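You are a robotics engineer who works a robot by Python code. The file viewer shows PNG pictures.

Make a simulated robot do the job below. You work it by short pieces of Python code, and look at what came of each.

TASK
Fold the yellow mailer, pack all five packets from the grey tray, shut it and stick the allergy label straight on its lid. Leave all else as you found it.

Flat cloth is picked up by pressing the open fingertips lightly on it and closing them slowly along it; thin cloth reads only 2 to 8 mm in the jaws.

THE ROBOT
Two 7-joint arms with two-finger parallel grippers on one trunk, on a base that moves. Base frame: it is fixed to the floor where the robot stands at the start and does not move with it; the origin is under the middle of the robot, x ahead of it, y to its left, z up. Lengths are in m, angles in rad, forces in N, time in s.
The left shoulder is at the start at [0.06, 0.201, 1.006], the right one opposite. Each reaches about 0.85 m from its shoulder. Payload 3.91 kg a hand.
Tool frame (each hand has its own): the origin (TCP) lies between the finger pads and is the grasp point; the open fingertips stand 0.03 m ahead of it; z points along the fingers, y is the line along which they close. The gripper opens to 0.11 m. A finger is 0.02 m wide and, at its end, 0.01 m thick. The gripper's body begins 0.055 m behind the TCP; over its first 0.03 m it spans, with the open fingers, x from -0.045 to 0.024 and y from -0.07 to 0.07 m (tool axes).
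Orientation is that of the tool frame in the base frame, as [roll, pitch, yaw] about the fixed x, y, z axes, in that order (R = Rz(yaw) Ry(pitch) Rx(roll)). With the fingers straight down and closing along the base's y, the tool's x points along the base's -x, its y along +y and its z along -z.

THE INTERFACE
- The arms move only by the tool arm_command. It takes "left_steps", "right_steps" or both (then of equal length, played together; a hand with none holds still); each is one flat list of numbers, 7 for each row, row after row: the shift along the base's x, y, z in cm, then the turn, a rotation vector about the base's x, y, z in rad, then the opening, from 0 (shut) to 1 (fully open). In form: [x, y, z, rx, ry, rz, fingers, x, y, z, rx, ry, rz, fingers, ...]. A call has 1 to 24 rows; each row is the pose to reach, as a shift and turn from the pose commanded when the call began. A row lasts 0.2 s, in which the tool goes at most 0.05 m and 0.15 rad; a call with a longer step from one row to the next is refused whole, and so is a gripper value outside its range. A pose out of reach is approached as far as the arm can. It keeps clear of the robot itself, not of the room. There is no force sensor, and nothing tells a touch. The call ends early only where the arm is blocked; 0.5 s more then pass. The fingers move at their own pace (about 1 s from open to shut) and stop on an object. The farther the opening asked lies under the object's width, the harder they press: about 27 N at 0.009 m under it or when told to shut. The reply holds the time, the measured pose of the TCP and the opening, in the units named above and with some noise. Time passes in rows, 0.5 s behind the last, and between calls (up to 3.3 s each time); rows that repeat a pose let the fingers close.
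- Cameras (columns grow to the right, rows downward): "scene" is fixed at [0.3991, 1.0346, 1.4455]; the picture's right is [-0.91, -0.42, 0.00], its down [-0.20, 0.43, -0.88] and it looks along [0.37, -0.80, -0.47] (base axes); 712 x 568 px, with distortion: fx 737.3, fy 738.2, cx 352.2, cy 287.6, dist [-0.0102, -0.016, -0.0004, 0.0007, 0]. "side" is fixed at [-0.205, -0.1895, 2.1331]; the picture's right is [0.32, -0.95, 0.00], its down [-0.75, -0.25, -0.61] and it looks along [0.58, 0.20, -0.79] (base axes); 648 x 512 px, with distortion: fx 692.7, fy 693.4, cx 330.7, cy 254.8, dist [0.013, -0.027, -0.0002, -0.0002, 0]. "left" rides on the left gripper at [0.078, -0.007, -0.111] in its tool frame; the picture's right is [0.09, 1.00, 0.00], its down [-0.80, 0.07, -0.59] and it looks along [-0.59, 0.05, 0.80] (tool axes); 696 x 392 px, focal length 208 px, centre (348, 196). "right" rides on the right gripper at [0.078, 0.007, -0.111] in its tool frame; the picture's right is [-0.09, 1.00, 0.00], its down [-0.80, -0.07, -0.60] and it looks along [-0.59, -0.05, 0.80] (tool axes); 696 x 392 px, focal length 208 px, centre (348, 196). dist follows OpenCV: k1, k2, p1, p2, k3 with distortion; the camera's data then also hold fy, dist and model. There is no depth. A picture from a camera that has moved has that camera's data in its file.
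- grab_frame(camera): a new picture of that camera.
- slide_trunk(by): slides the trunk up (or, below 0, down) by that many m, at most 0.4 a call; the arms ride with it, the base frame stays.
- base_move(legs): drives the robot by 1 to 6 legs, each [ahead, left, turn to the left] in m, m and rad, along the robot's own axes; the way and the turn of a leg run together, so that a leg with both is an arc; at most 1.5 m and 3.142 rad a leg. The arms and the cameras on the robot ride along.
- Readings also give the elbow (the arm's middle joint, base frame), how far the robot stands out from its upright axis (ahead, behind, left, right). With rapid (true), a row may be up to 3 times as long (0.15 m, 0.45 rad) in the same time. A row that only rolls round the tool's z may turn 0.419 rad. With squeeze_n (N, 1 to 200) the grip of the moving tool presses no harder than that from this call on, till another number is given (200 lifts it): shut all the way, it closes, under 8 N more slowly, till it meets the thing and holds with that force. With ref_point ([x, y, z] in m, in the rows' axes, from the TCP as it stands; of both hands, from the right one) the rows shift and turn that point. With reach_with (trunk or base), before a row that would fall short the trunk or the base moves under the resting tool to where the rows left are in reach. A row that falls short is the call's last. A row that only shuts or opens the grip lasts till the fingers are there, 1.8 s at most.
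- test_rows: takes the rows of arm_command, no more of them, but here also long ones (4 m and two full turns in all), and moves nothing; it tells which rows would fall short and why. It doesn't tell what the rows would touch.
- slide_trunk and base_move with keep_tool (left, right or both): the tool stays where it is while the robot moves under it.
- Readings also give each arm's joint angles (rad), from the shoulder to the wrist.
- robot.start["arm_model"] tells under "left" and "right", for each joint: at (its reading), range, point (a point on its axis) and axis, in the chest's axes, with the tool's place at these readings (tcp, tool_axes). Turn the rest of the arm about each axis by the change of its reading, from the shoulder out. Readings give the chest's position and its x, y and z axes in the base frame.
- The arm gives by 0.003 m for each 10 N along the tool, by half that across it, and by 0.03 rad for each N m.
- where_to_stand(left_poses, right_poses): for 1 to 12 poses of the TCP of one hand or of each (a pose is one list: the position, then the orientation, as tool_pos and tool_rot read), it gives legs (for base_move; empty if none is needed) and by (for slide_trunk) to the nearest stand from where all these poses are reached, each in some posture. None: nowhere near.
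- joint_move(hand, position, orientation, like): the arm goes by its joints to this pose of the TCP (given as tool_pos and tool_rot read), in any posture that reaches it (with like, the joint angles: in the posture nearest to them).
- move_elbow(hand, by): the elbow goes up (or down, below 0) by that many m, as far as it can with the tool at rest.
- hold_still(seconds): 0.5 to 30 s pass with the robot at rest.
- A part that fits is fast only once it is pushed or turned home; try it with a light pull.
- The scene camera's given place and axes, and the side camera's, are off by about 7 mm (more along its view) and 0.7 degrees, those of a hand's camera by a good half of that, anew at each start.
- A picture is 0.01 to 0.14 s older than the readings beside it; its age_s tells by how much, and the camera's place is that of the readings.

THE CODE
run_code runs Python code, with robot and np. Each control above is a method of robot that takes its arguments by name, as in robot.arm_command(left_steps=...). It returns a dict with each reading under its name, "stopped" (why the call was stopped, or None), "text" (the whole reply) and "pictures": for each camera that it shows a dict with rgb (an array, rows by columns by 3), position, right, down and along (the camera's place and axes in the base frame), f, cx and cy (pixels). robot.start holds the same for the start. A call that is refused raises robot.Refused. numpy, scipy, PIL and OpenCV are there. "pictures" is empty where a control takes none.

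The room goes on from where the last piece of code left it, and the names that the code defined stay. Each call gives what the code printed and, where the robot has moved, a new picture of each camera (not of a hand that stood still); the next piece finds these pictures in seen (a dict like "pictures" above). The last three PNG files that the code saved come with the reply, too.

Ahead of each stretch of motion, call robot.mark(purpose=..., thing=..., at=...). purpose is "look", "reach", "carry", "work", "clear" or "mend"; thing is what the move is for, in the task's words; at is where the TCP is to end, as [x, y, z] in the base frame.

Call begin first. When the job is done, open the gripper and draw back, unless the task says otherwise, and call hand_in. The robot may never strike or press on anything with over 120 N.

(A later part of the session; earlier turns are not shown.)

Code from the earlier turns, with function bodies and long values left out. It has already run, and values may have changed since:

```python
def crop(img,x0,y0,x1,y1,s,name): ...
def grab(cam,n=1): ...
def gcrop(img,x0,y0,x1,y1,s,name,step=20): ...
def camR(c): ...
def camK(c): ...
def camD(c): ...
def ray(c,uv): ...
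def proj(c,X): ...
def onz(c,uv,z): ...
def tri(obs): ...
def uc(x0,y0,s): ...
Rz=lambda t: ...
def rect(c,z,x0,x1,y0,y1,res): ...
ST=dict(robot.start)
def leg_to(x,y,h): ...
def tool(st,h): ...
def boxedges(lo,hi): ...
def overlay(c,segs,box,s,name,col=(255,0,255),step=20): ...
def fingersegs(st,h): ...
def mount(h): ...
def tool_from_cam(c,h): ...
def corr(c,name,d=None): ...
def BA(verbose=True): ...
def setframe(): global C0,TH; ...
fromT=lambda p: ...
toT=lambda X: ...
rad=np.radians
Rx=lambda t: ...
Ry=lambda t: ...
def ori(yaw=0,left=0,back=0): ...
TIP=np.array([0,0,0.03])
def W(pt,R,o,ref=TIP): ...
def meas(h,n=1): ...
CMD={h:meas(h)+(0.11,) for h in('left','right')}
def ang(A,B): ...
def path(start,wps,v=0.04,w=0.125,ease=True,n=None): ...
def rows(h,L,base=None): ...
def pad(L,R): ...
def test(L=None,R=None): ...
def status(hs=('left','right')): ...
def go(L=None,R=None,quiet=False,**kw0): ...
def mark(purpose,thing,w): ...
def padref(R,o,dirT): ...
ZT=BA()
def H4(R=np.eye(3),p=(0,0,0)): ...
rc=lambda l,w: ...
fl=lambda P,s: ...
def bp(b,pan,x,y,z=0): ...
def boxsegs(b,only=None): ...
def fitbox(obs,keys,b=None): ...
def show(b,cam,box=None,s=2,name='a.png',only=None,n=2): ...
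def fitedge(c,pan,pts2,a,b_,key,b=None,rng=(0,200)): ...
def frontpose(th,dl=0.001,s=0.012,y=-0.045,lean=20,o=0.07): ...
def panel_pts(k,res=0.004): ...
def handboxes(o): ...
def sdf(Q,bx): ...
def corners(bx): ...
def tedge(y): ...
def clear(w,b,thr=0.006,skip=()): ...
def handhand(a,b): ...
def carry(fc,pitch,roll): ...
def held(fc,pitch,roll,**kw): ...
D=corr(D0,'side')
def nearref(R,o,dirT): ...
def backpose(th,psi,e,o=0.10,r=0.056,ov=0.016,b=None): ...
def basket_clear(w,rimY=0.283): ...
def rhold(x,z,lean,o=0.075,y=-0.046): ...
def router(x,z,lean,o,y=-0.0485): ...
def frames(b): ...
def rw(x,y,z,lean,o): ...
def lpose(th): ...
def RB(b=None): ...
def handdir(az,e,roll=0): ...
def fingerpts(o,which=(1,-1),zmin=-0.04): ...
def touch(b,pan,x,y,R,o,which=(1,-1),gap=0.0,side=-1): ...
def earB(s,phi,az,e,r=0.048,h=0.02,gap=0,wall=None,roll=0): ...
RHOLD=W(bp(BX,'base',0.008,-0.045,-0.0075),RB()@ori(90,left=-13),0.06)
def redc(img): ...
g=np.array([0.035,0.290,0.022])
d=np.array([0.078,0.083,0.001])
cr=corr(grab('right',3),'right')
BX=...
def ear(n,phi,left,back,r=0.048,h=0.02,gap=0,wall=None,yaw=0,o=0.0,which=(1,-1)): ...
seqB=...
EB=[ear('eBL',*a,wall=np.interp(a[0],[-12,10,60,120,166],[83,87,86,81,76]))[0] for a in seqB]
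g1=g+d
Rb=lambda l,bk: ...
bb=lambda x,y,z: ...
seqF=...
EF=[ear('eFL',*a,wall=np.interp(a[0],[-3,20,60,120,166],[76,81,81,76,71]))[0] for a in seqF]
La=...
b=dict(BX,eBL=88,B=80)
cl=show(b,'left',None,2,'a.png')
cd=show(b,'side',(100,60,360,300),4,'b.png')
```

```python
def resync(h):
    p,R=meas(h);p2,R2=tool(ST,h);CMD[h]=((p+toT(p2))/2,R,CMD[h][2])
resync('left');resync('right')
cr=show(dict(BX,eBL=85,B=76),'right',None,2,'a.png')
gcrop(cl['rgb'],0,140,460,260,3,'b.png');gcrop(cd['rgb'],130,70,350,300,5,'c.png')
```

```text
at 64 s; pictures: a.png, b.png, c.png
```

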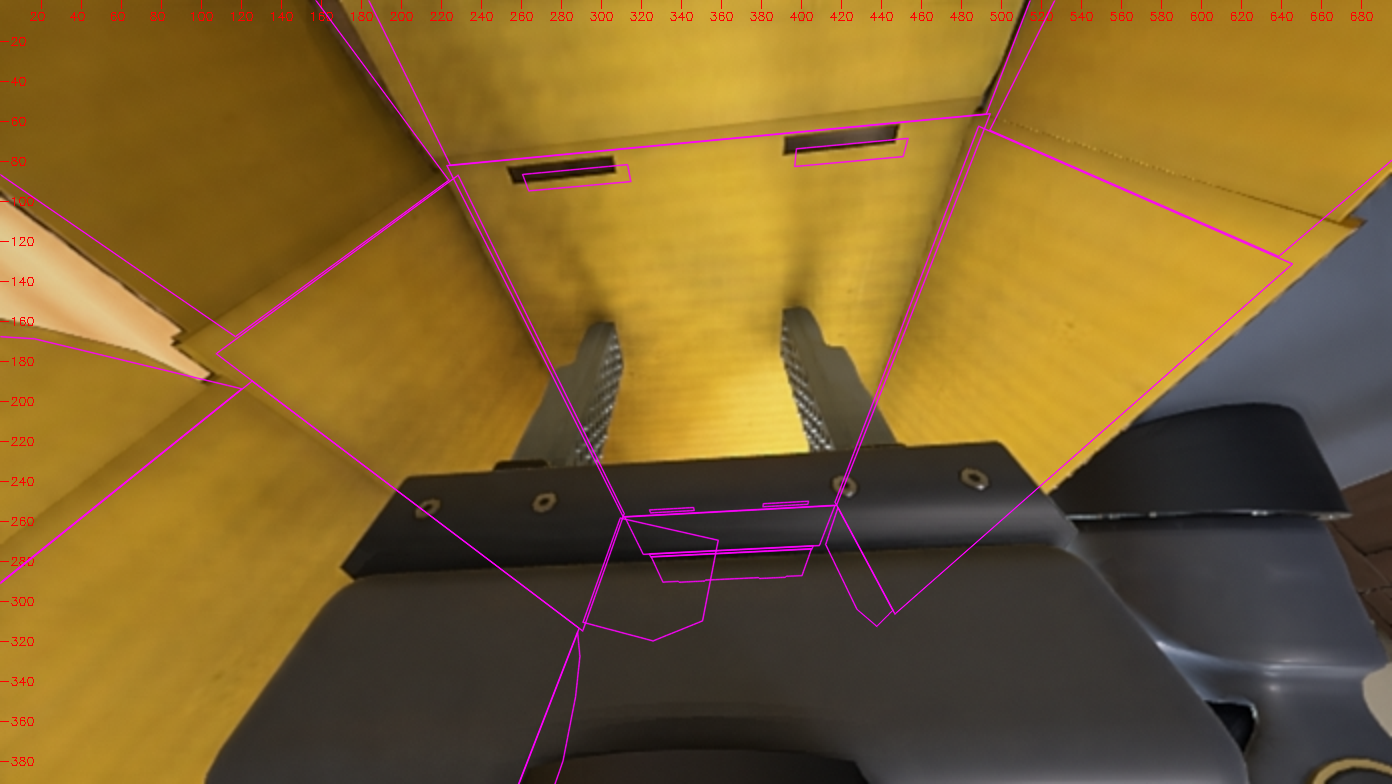

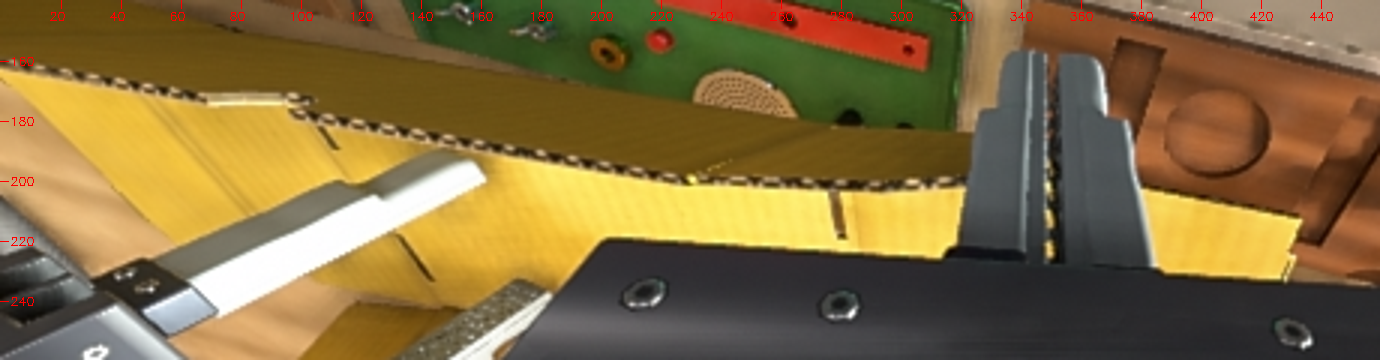

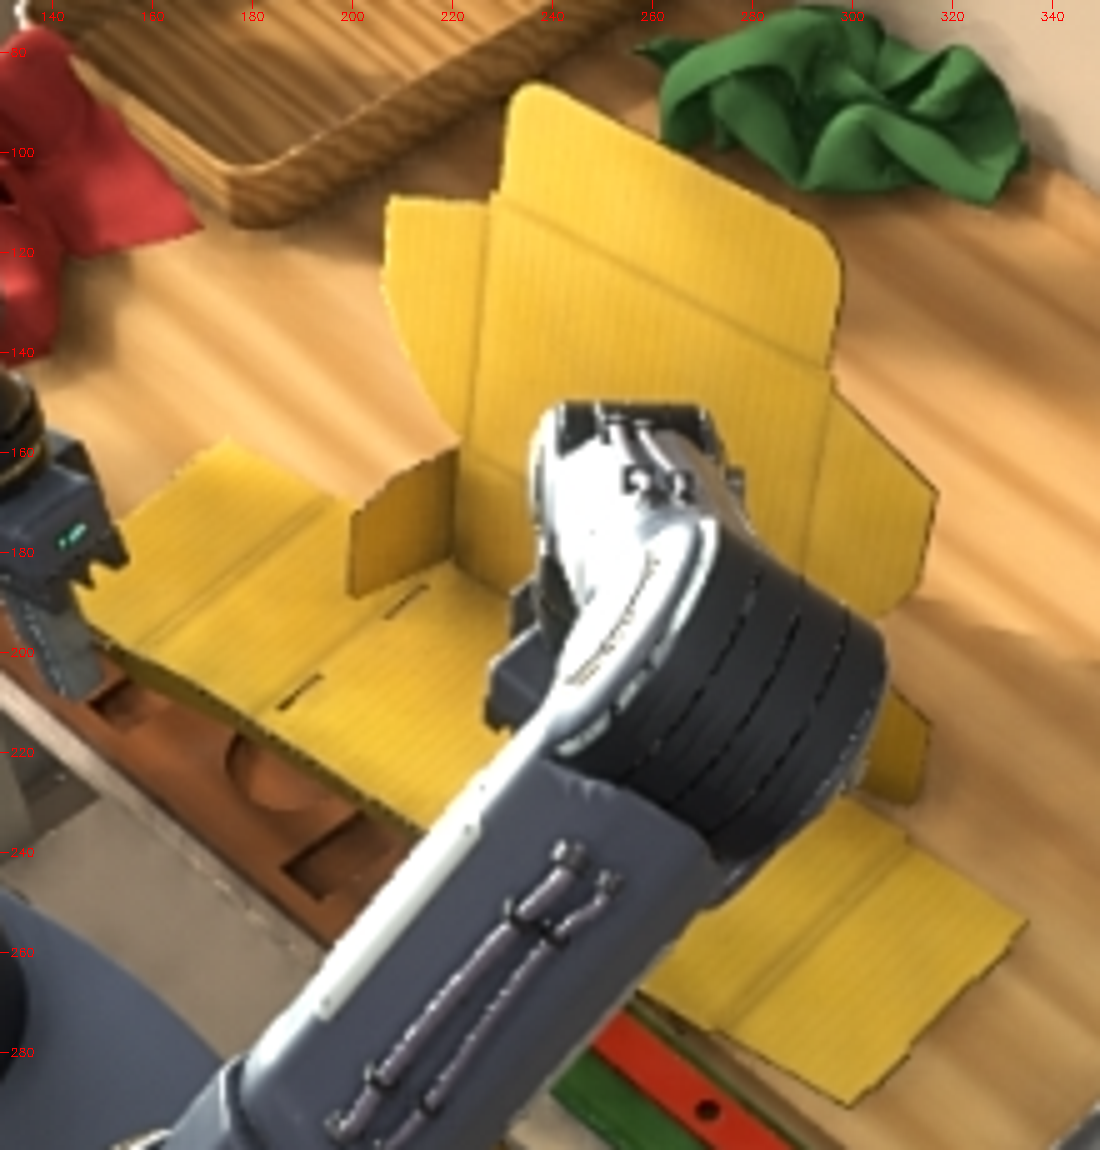

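```python
q=uc(0,0,2);ql=uc(0,140,3);qd=uc(130,70,5)
ob=[(cr,('base',.0378,-.1068),q(562,170)),(cr,('base',-.0378,-.1068),q(841,139)),(cr,('F',.070,.110),q(1366,222)),(cr,('lid',.002,-.103),q(214,375)),
(cl,('F',.070,-.110,-.00125),ql(693,180)),(cl,('iL',.0683,.0655),ql(1301,216)),(cl,('base',-.023,.1068),ql(842,238)),(cl,('eFL',.042,.068,-.00125),ql(900,186)),
(cd,('base',.0378,.1068),qd(407,602)),(cd,('base',-.0378,.1068),qd(299,692)),(cd,('iR',.0683,-.0655),qd(849,1107)),(cd,('iR',.0683,.0655),qd(1028,921)),(cd,('iL',.0683,-.0655),qd(226,437)),(cd,('eBL',.067,-.004),qd(354,597)),(cd,('eBL',.067,-.052),qd(354,510)),(cd,('lid',.138,.103),qd(491,193)),(cd,('lid',.138,-.103),qd(833,373))]
BX=fitbox(ob,['x','y','yaw','F','B','lid','eFL','eBL'],dict(BX,eBL=85,eFL=-15))
w=CMD['left'];print(clear(w,BX,thr=0.012));F=frames(BX)['eFL'];Q=(fingerpts(0)@w[1].T+w[0]-F[:3,3])@F[:3,:3];Q=Q[(Q[:,1]>0)&(Q[:,1]<0.052)];print(Q.min(0),Q.max(0))
```

```text
{'x': -0.0973, 'y': -0.0076, 'yaw': 8.9057, 'F': 66.3187, 'B': 74.9226, 'lid': -2.6848, 'eFL': -5.2222, 'eBL': 85.161} res [ 1.8 -1.7  1.9 -0.9 -1.8 -1.3 -1.1  2.3  1.7 -1.9  1.9  2.3  1.7  0.9 -3.7  0.  -0.2 -0.2 -0.1 -0.2 -1.1 -0.2 -1.   0.1  0.5  0.1 -1.3  0.8 -0.6  2.   0.2
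 -0.1  0.2  1.6]
['eFL/f- -1.4']
[ 0.0597  0.0279 -0.0303] [ 0.0867  0.0519 -0.0006]
at 64 s; pictures: none, as the robot has not moved
```

```python
def hold_again(h,z):
    p,R,o=CMD[h];t=p+R@TIP;return [W((t[0],t[1],(t[2]+z)/2),R,o),W((t[0],t[1],z),R,o)]
Ra=hold_again('right',-0.0078)
seqF=[(-5,10,0,.054,.03,.004,66),(8,10,0,.05,.026,0,74),(28,10,0,.05,.022,0,83),(50,10,0,.049,.022,0,84),(73,10,0,.048,.022,0,82),(96,10,0,.048,.022,0,80),(118,10,0,.048,.022,0,78),(138,10,0,.048,.022,0,75),(153,10,0,.048,.02,0,73),(167,10,0,.048,.02,0,72)]
EF=[ear('eFL',*a)[0] for a in seqF]
for w,a in zip(EF,seqF): print(np.round(w[0]+w[1]@TIP,3),clear(w,dict(BX,eFL=a[0],F=a[-1])))
La=[CMD['left']]+EF
test(La,Ra)
mark('work','yellow mailer: fold the left front ear',La[-1])
go(La,Ra)
b=dict(BX,eFL=166,F=72)
cl=show(b,'left',None,2,'a.png');cd=show(b,'side',(100,60,360,300),4,'b.png')
```

```text
[-0.238  0.133  0.011] ['eFL/f- 3.6']
[-0.216  0.139  0.019] ['eFL/f- 0.3']
[-0.189  0.143  0.022] ['eFL/f- 0.3']
[-0.168  0.137  0.023] ['eFL/f- 0.2']
[-0.152  0.123  0.026] ['eFL/f- 0.6']
[-0.143  0.104  0.029] ['eFL/f-tip 0.6']
[-0.141  0.087  0.03 ] ['eFL/f-tip 0.7']
[-0.146  0.07   0.031] ['eFL/f-tip 0.9']
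[-0.153  0.058  0.028] ['eFL/f-tip 0.4']
[-0.163  0.049  0.025] ['eFL/f-tip 0.4']
every row is in reach
t 66.1
left tip [-0.1644  0.0492  0.0242] err mm [-1.   0.3 -0.6] rot [0.002 0.    0.002] open 0.0 q [-0.11, 0.197, 0.258, 2.286, -0.347, 0.73, 0.813] elb [-0.34  0.25  0.46]
right tip [-0.0843 -0.0498  0.0037] err mm [-0.2  0.2 11.5] rot [ 0.001 -0.001  0.   ] open 0.0603 q [-0.082, 0.693, 0.541, 1.866, -0.583, 0.855, -0.782] elb [-0.21 -0.34  0.39]
at 66 s; pictures: scene, left, side, a.png, b.png
```

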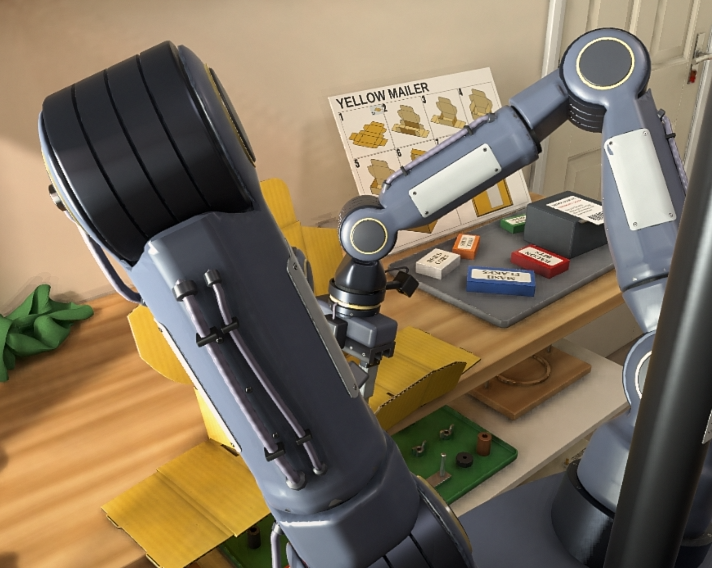

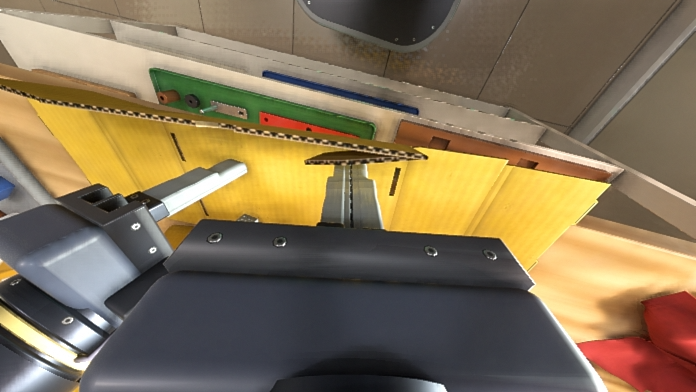

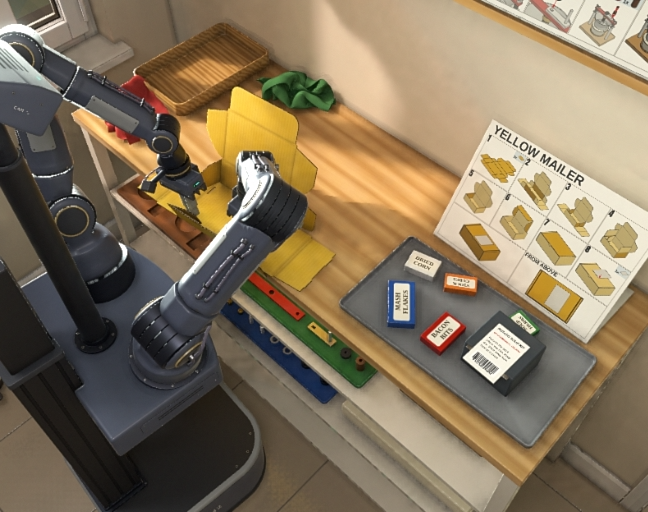

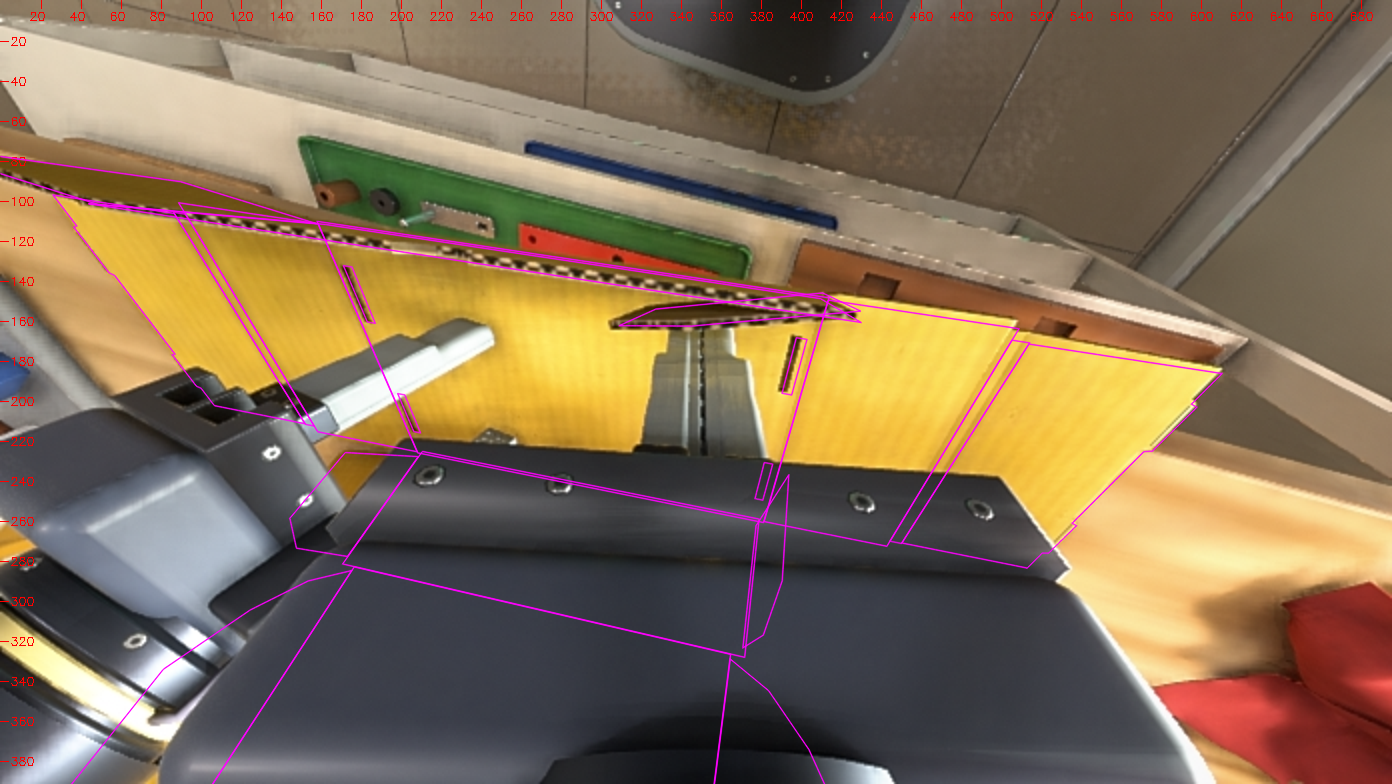

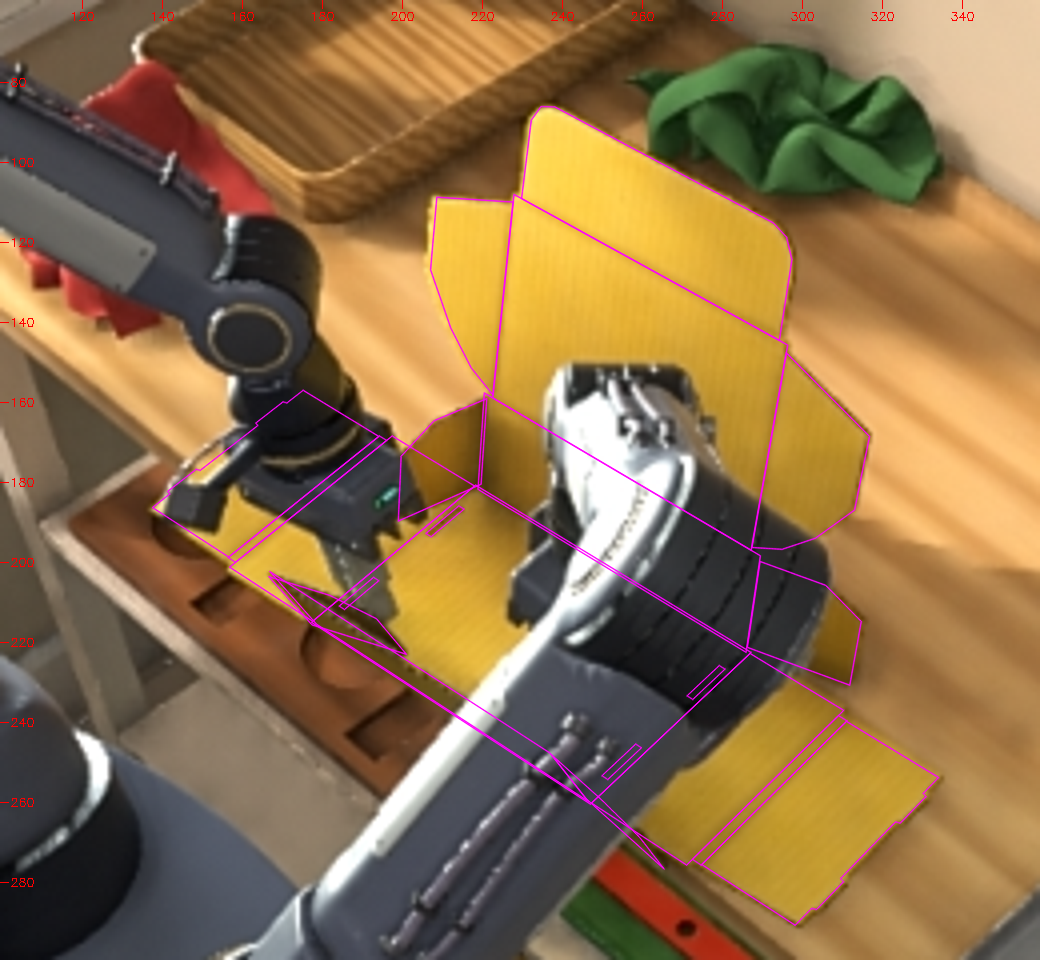

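```python
BX.update(F=73,eFL=85,y=-0.0085)
def sidestate(n,be,ga): return dict(BX,**{'o'+n:be,'s'+n:ga/2,'i'+n:ga/2})
def sideori(n,e): s=1 if n=='L' else -1; return RB()@ori(0,left=s*(90-e))
def curl(n,be,ga,e,o,X,r=0.038,gap=0):
    s=1 if n=='L' else -1;b=sidestate(n,be,ga);R=sideori(n,e);F=frames(b)['i'+n]
    ref=np.array([0,-s*(o/2+0.01 if be+ga<e+90 else o/2),0.03])
    w=W((F@[r,-s*X,0,1])[:3],R,o,ref);Q=(fingerpts(o,(-s,))@R.T+w[0]-F[:3,3])@F[:3,:3];Q=Q[Q[:,0]<0.071]
    return (w[0]-(Q[:,2].max()+0.0025+gap)*F[:3,2],R,o),b
def roll2(n,ga,e,X,r=0.04,sq=0.0005):
    "outer finger on the upright outer wall, inner pad edge on the inner wall at r"
    s=1 if n=='L' else -1;b=sidestate(n,90,ga);R=sideori(n,e);pt=bp(b,'i'+n,r,-s*X,-0.0025)
    u=s*(RB().T@(pt-bb(0,0,0)))[1]-0.113;o=(0.00125-sq-u)/np.sin(rad(e))
    return W(pt,R,o,[0,-s*o/2,0.03]),b
def uz(p,n='L'):
    q=RB().T@(p-bb(0,0,0));return np.round([q[0],abs(q[1])-0.113,q[2]],3)
CURL=[(0,0,47,0,-.05,.044,.005),(5,4,46,0,-.05,.043,0),(12,10,45,0,-.047,.042,0),(20,16,43,0,-.03,.041,0),(29,22,41,0.01,-.012,.04,0),(39,29,39,0.025,-.005,.039,0),(49,35,38,0.04,-.005,.038,0),(59,41,38,0.05,-.005,.038,0),(68,45,38,0.054,-.005,.038,0),(77,49,38,0.054,-.005,.038,0),(84,52,38,0.054,-.005,.039,0)]
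ROLL=[(55,39),(62,46),(70,54),(78,62),(86,70),(94,78),(103,86),(114,90),(128,90),(142,90),(155,90),(166,90),(175,90)]
for a in CURL:
    w,b=curl('L',*a);print(a[:3],uz(w[0]+w[1]@[0,-w[2]/2,.03]),uz(w[0]+w[1]@[0,w[2]/2,.03]),clear(w,b),handhand(w,CMD['right']))
for ga,e in ROLL:
    w,b=roll2('L',ga,e,-.005);print(ga,e,round(w[2],4),uz(w[0]+w[1]@[0,-w[2]/2,.03]),uz(w[0]+w[1]@[0,w[2]/2,.03]),clear(w,b,thr=0.003),handhand(w,CMD['right']))
w=curl('L',*CURL[0])[0]
for a in CURL[:5]:
    w=curl('L',*a)[0];Q=corners(handboxes(0)['body'])@w[1].T+w[0];print(Q[np.argsort(Q[:,2])[:2]].ravel())
print([toT(onz(D,uc(80,10,5)(*uv),ZT+0.01)) for uv in[(250,670),(300,650),(450,527),(315,560)]])
```

```text
(0, 0, 47) [-0.05   0.13  -0.048] [-0.05   0.13  -0.048] ['iL/f- 2.2', 'table/motor 5.4'] (0.271, 'f-tip/f+tip')
(5, 4, 46) [-0.05   0.132 -0.021] [-0.05   0.132 -0.021] ['iL/f- -0.2'] (0.271, 'f-tip/f+tip')
(12, 10, 45) [-0.047  0.129  0.008] [-0.047  0.129  0.008] ['iL/f- -0.4'] (0.265, 'f-tip/motor')
(20, 16, 43) [-0.03   0.119  0.036] [-0.03   0.119  0.036] ['iL/f- 0.0'] (0.247, 'f-tip/motor')
(29, 22, 41) [-0.012  0.101  0.061] [-0.012  0.107  0.053] ['iL/f-tip 0.1'] (0.226, 'f-tip/motor')
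(39, 29, 39) [-0.005  0.082  0.077] [-0.005  0.098  0.058] ['iL/f-tip 0.4'] (0.207, 'f-tip/motor')
(49, 35, 38) [-0.005  0.061  0.089] [-0.005  0.086  0.057] ['iL/f-tip 1.1'] (0.187, 'f-tip/motor')
(59, 41, 38) [-0.005  0.039  0.097] [-0.005  0.07   0.057] ['iL/f-tip 0.9'] (0.165, 'f-tip/motor')
(68, 45, 38) [-0.005  0.019  0.1  ] [-0.005  0.053  0.057] ['iL/f-tip 0.6'] (0.146, 'f-tip/motor')
(77, 49, 38) [-0.005 -0.     0.099] [-0.005  0.033  0.056] ['iL/f-tip 0.2'] (0.127, 'f-tip/motor')
(84, 52, 38) [-0.005 -0.022  0.104] [-0.005  0.011  0.062] ['oL/f+tip 3.5', 'iL/f-tip 0.2'] (0.106, 'f-tip/motor')
55 39 0.0569 [-0.005 -0.035  0.1  ] [-0.005  0.001  0.056] ['eFL/f+tip 2.5', 'oL/f+tip 0.4', 'iL/f-tip 0.1'] (0.092, 'f-tip/motor')
62 46 0.054 [-0.005 -0.038  0.096] [-0.005  0.001  0.059] ['oL/f+tip -0.4', 'iL/f-tip 0.1'] (0.088, 'f-tip/motor')
70 54 0.0515 [-0.005 -0.041  0.091] [-0.005  0.001  0.061] ['oL/f+tip 0.7', 'iL/f-tip 0.1'] (0.083, 'f-tip/motor')
78 62 0.0495 [-0.005 -0.043  0.085] [-0.005  0.001  0.062] ['oL/f+tip -0.2', 'iL/f-tip 0.1'] (0.08, 'f-tip/motor')
86 70 0.0479 [-0.005 -0.044  0.08 ] [-0.005  0.001  0.063] ['oL/f+tip -0.3', 'sL/f+tip 2.1', 'iL/f-tip 0.1'] (0.078, 'f-tip/motor')
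94 78 0.0465 [-0.005 -0.045  0.074] [-0.005  0.001  0.064] ['oL/f+tip 0.2', 'sL/f+tip 1.0', 'iL/f-tip 0.1'] (0.078, 'f-tip/motor')
103 86 0.0452 [-0.005 -0.044  0.067] [-0.005  0.001  0.064] ['oL/f+tip -0.2', 'sL/f+tip 0.1', 'iL/f-tip 0.1'] (0.068, 'body/motor')
114 90 0.0433 [-0.005 -0.043  0.059] [-0.005  0.001  0.059] ['oL/f+tip -0.4', 'sL/f+tip -0.4', 'iL/f-tip 0.1'] (0.059, 'body/motor')
128 90 0.0389 [-0.005 -0.038  0.05 ] [-0.005  0.001  0.05 ] ['eFL/f+tip 1.7', 'oL/f+tip -0.4', 'sL/f+tip -0.4', 'iL/f-tip 0.1'] (0.059, 'body/motor')
142 90 0.0325 [-0.005 -0.032  0.042] [-0.005  0.001  0.042] ['eFL/f+tip -0.8', 'oL/f+tip -0.4', 'sL/f+ -0.4', 'iL/f-tip 0.1'] (0.06, 'body/motor')
155 90 0.0251 [-0.005 -0.024  0.036] [-0.005  0.001  0.036] ['eFL/f+tip -2.0', 'oL/f+ -0.4', 'sL/f+ -0.4', 'iL/f-tip 0.1'] (0.063, 'body/motor')
166 90 0.0181 [-0.005 -0.017  0.033] [-0.005  0.001  0.033] ['eFL/f+tip -2.6', 'oL/f+ -0.4', 'sL/f+ -0.4', 'iL/f-tip 0.1'] (0.065, 'body/motor')
175 90 0.012 [-0.005 -0.011  0.031] [-0.005  0.001  0.031] ['eFL/f+tip -3.2', 'oL/f+ -0.4', 'sL/f+ -0.4', 'iL/f-tip 0.1'] (0.068, 'body/motor')
[-0.1767  0.3302 -0.0286 -0.2241  0.3227 -0.0286]
[-0.1771  0.3327 -0.004  -0.2245  0.3253 -0.004 ]
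[-0.1737  0.3306  0.0237 -0.2212  0.3232  0.0237]
[-0.1554  0.3232  0.0479 -0.2028  0.3158  0.0479]
[-0.1354  0.3119  0.065  -0.1828  0.3045  0.065 ]
[array([-0.1349,  0.3729,  0.0099]), array([-0.1074,  0.3676,  0.0099]), array([0.0064, 0.3929, 0.0099]), array([-0.0619,  0.4211,  0.0099])]
at 66 s; pictures: none, as the robot has not moved
```

```python
def rr(al,e,d=0.032): return 0.071-d*np.cos(rad(max(e-al,0)))
CURL=[(0,0,47,0,-.05,rr(0,47),.005),(5,4,46,0,-.05,rr(9,46),0),(12,10,45,0,-.047,rr(22,45),0),(20,16,43,0,-.03,.04,0),(29,22,41,0.012,-.012,.039,0),(39,29,39,0.028,-.005,.039,0),(49,35,38,0.042,-.005,.038,0),(59,41,38,0.052,-.005,.038,0),(68,45,38,0.055,-.005,.038,0),(77,49,38,0.056,-.005,.038,0),(84,52,38,0.056,-.005,.039,0)]
w0=curl('L',*CURL[0])[0];ax=-w0[1][:,2]
La=[ear('eFL',ph,10,0,.05,.022,0,73)[0] for ph in(148,122,96)]
La+=path(La[-1],[W(bb(-0.028,0.16,0.034),Rb(17,0),0),W(bb(-0.042,0.25,0.032),Rb(33,0),0),(w0[0]+ax*0.055+bb(0,0.012,0)-bb(0,0,0),w0[1],0),(w0[0]+ax*0.03+bb(0,0.004,0)-bb(0,0,0),w0[1],0),w0],v=0.035)
for w in La[3:]: print(uz(w[0]+w[1]@TIP),clear(w,BX,thr=0.01))
test(La+[curl('L',*a)[0] for a in CURL[1:]])
mark('reach','yellow mailer, left side wall',La[-1])
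go(La)
cl=show(BX,'left',None,2,'a.png');cd=show(BX,'side',(80,60,360,300),4,'b.png');cs=show(BX,'scene',(40,280,400,568),3,'c.png')
```

```text
[-0.028  0.021  0.034] ['eFL/f-tip 7.9']
[-0.028  0.05   0.034] []
[-0.031  0.08   0.034] []
[-0.037  0.109  0.033] []
[-0.042  0.137  0.032] []
[-0.047  0.166  0.019] []
[-0.05   0.185 -0.002] []
[-0.05   0.161 -0.02 ] []
[-0.05   0.143 -0.036] ['iL/f- 3.6']
[-0.05   0.135 -0.043] ['iL/f- 3.0', 'table/motor 9.7']
every row is in reach
t 69.1
left tip [-0.1859  0.2293 -0.0437] err mm [-0.8  0.6 -0.3] rot [-0.005  0.003 -0.003] open 0.0 q [0.695, 0.358, -0.223, 2.143, 0.513, 0.963, -1.114] elb [-0.31  0.33  0.42]
right tip [-0.0843 -0.0498  0.0037] err mm [-0.2  0.2 11.5] rot [-0.001 -0.001  0.   ] open 0.0603 q [-0.082, 0.693, 0.541, 1.866, -0.585, 0.857, -0.782] elb [-0.21 -0.34  0.39]
at 69 s; pictures: scene, left, side, a.png, b.png, c.png
```

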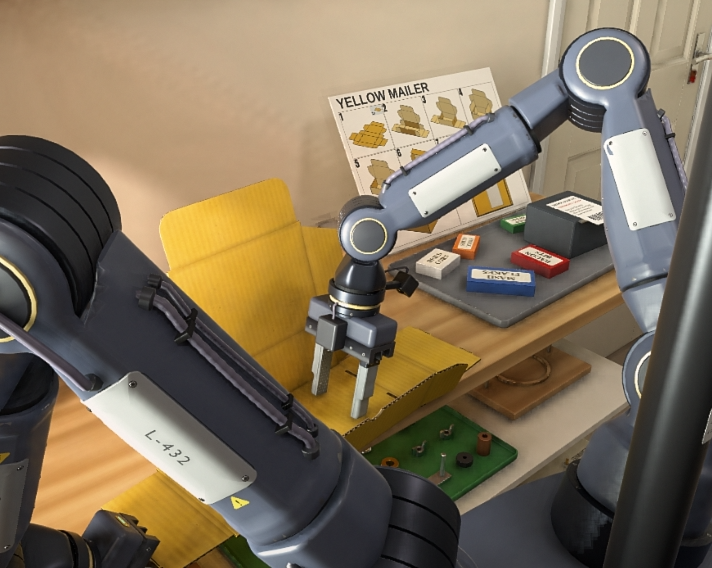

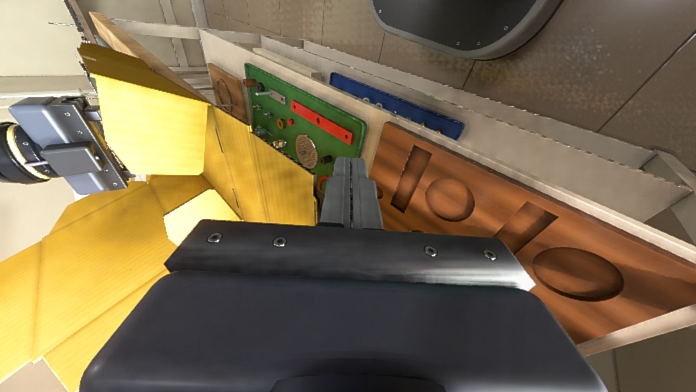

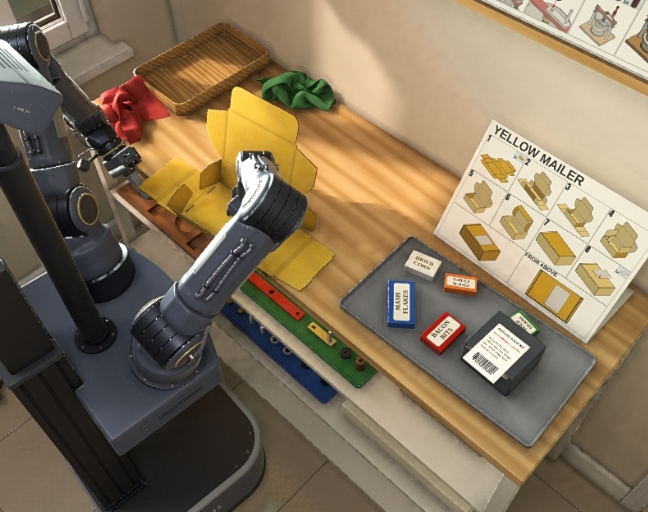

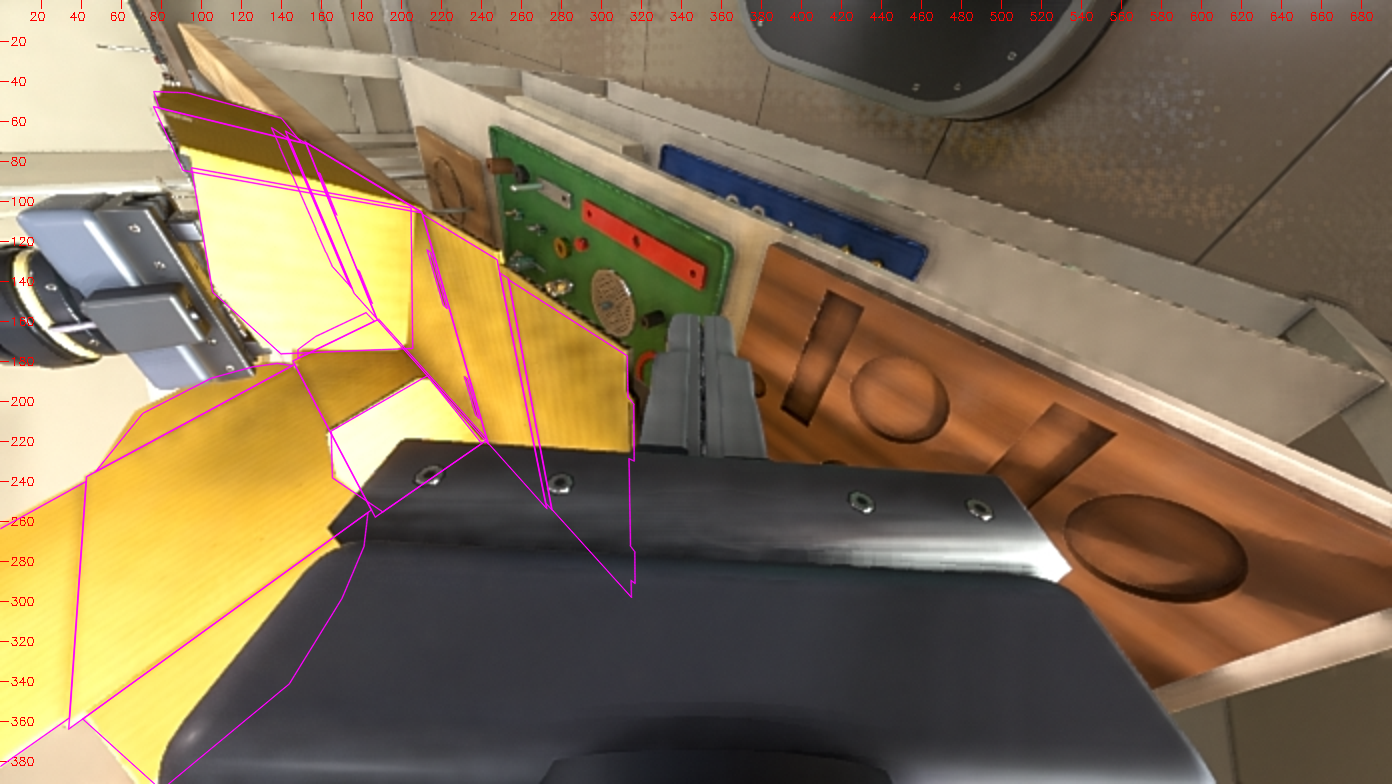

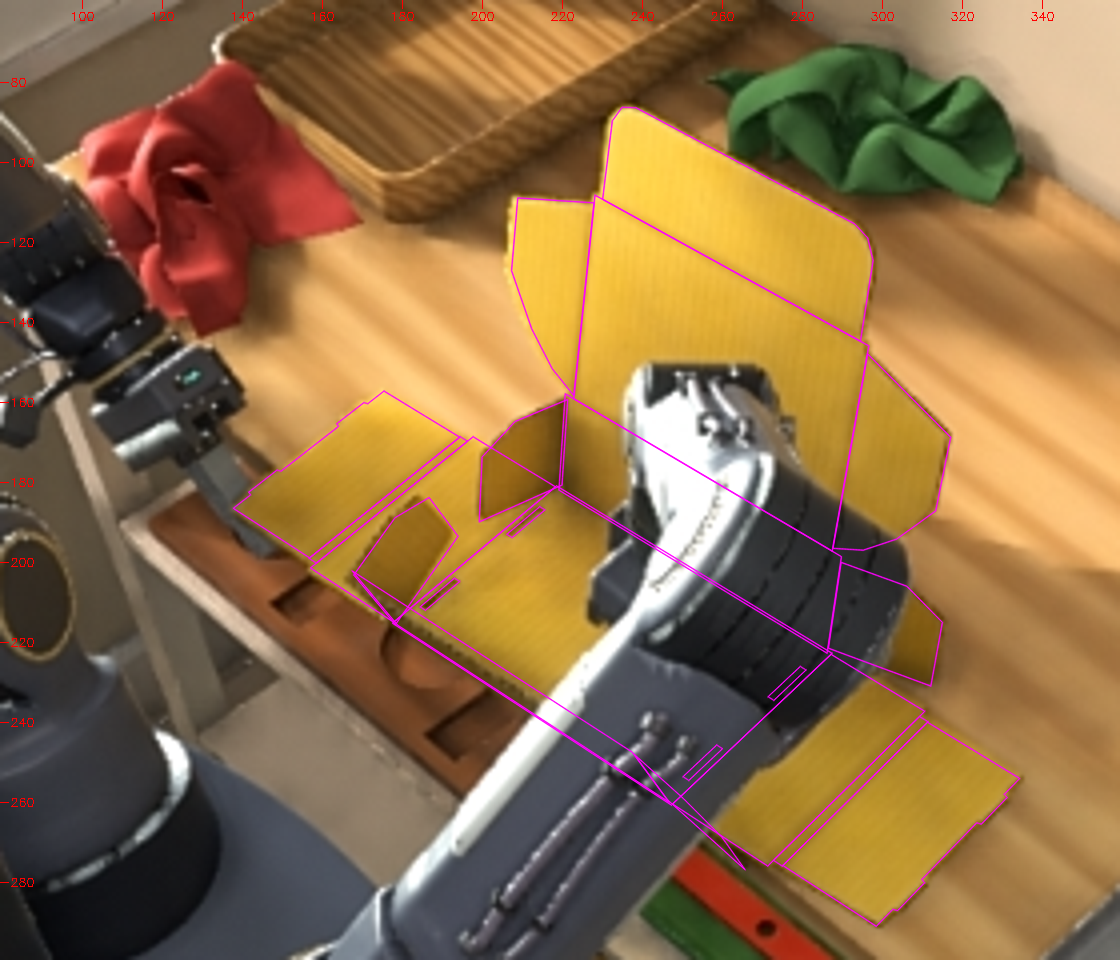

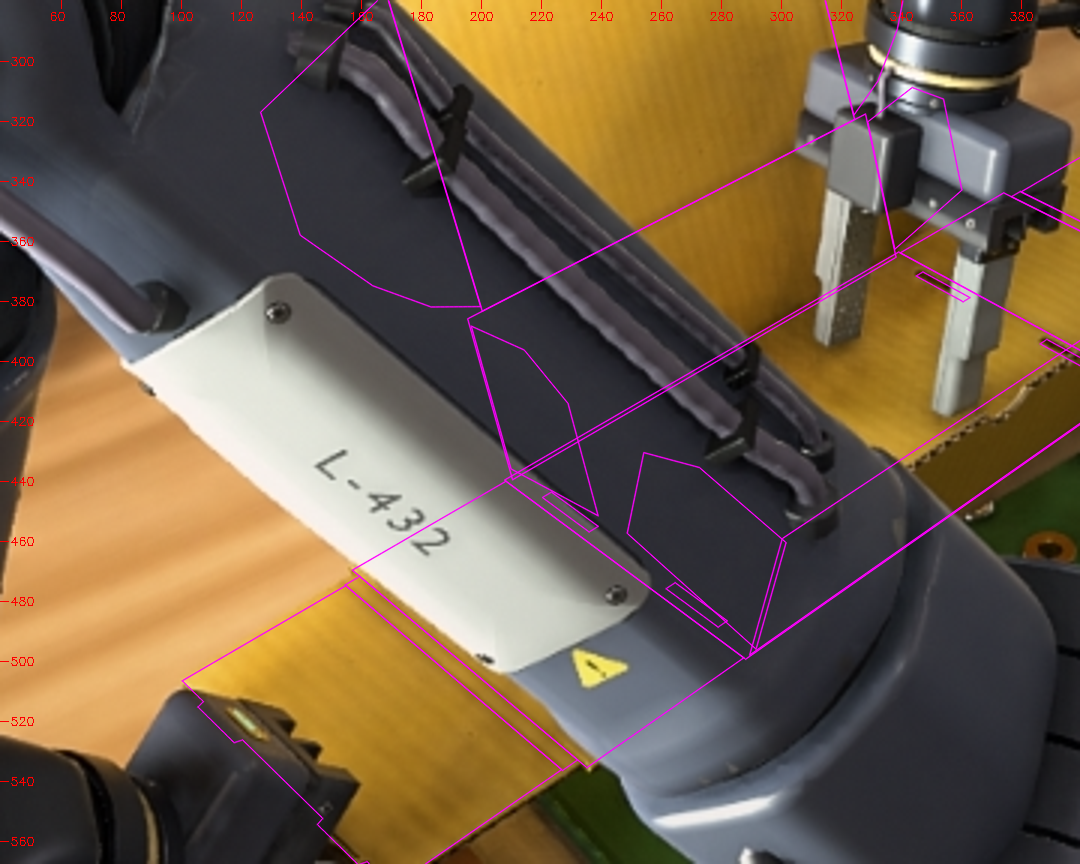

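```python
BX.update(F=69,eFL=83)
La=[curl('L',*a)[0] for a in CURL[1:8]]
mark('work','yellow mailer: raise the left side wall',La[-1])
go(La)
b=sidestate('L',59,41)
cl=show(b,'left',None,2,'a.png',only=['base','oL','sL','iL','eFL','eBL']);cd=show(b,'side',(80,60,360,300),4,'b.png')
```

```text
t 70.8
left tip [-0.1297  0.1571  0.0761] err mm [-1.5  0.4  0. ] rot [-0.003  0.    -0.003] open 0.0513 q [0.49, 0.148, -0.096, 2.094, 0.604, 1.171, -0.749] elb [-0.36  0.28  0.45]
right tip [-0.0841 -0.0499  0.0037] err mm [ 0.   0.2 11.5] rot [-0.    -0.001 -0.001] open 0.0603 q [-0.082, 0.693, 0.541, 1.866, -0.585, 0.857, -0.782] elb [-0.21 -0.34  0.39]
at 71 s; pictures: scene, left, side, a.png, b.png
```

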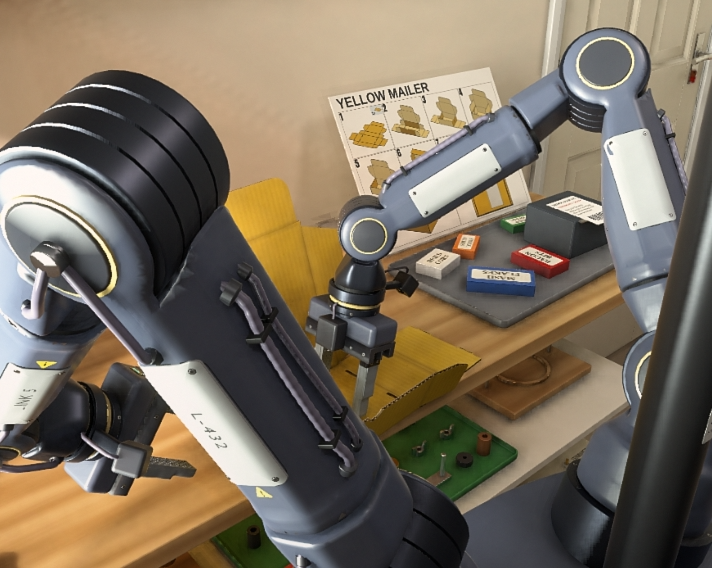

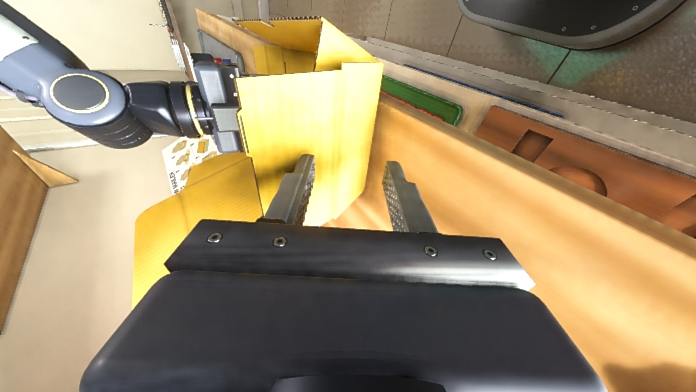

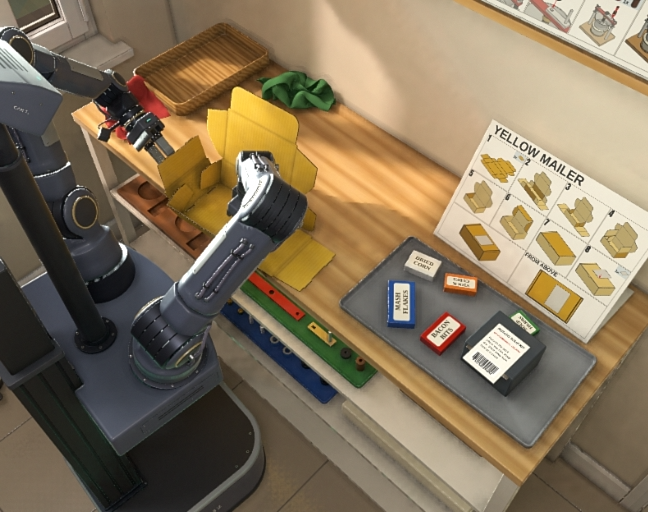

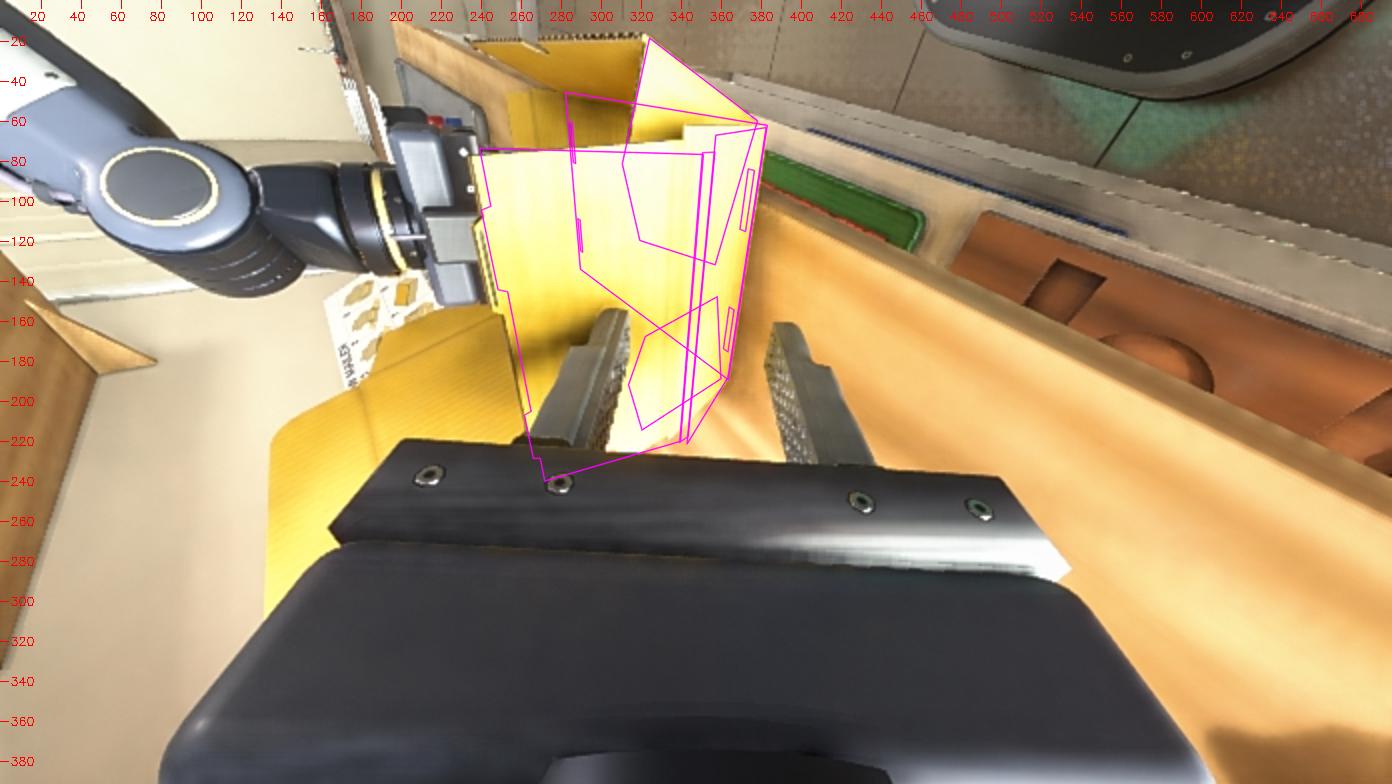

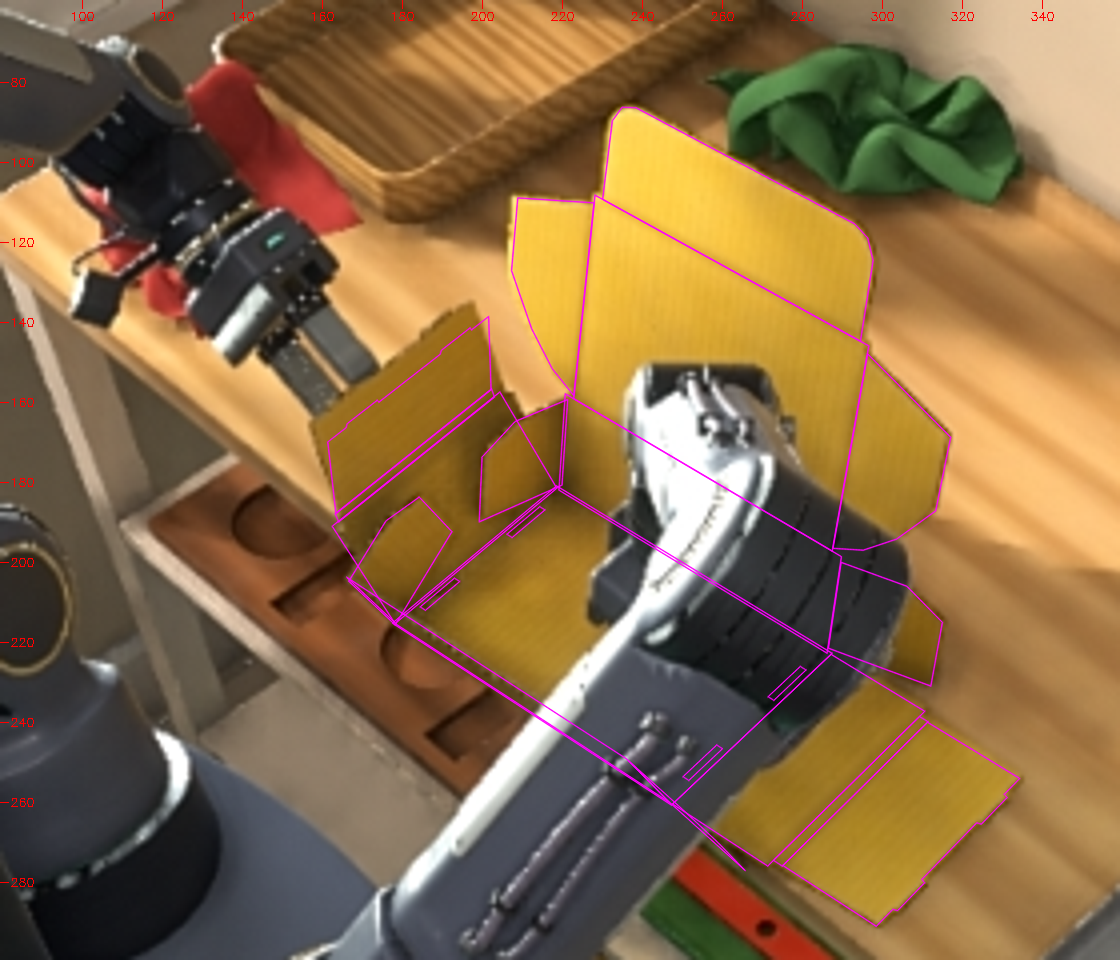

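```python
La=[curl('L',*a)[0] for a in CURL[8:]]+[roll2('L',ga,e,-.005)[0] for ga,e in ROLL[:7]]
print([round(w[2],3) for w in La]);test(La)
mark('work','yellow mailer: roll the left wall over the ears',La[-1])
go(La)
b=sidestate('L',90,103);b.update(eFL=90,eBL=90)
cl=show(b,'left',(150,0,550,260),3.5,'a.png',only=['base','oL','sL','iL','eFL','eBL']);cd=show(b,'side',(130,110,290,250),7,'b.png')
```

```text
[0.055, 0.056, 0.056, np.float64(0.057), np.float64(0.054), np.float64(0.051), np.float64(0.05), np.float64(0.048), np.float64(0.047), np.float64(0.045)]
every row is in reach
t 73.5
left tip [-0.1161  0.0782  0.0741] err mm [ 0.3 -2.6  8.7] rot [-0.026 -0.002  0.001] open 0.045 q [-0.169, 0.183, 0.152, 2.053, -0.328, 1.0, 0.695] elb [-0.34  0.25  0.46]
right tip [-0.0829 -0.0501  0.0034] err mm [ 1.2 -0.  11.2] rot [-0.    -0.004 -0.002] open 0.0603 q [-0.082, 0.696, 0.541, 1.862, -0.585, 0.855, -0.782] elb [-0.21 -0.33  0.4 ]
at 74 s; pictures: scene, left, side, a.png, b.png
```

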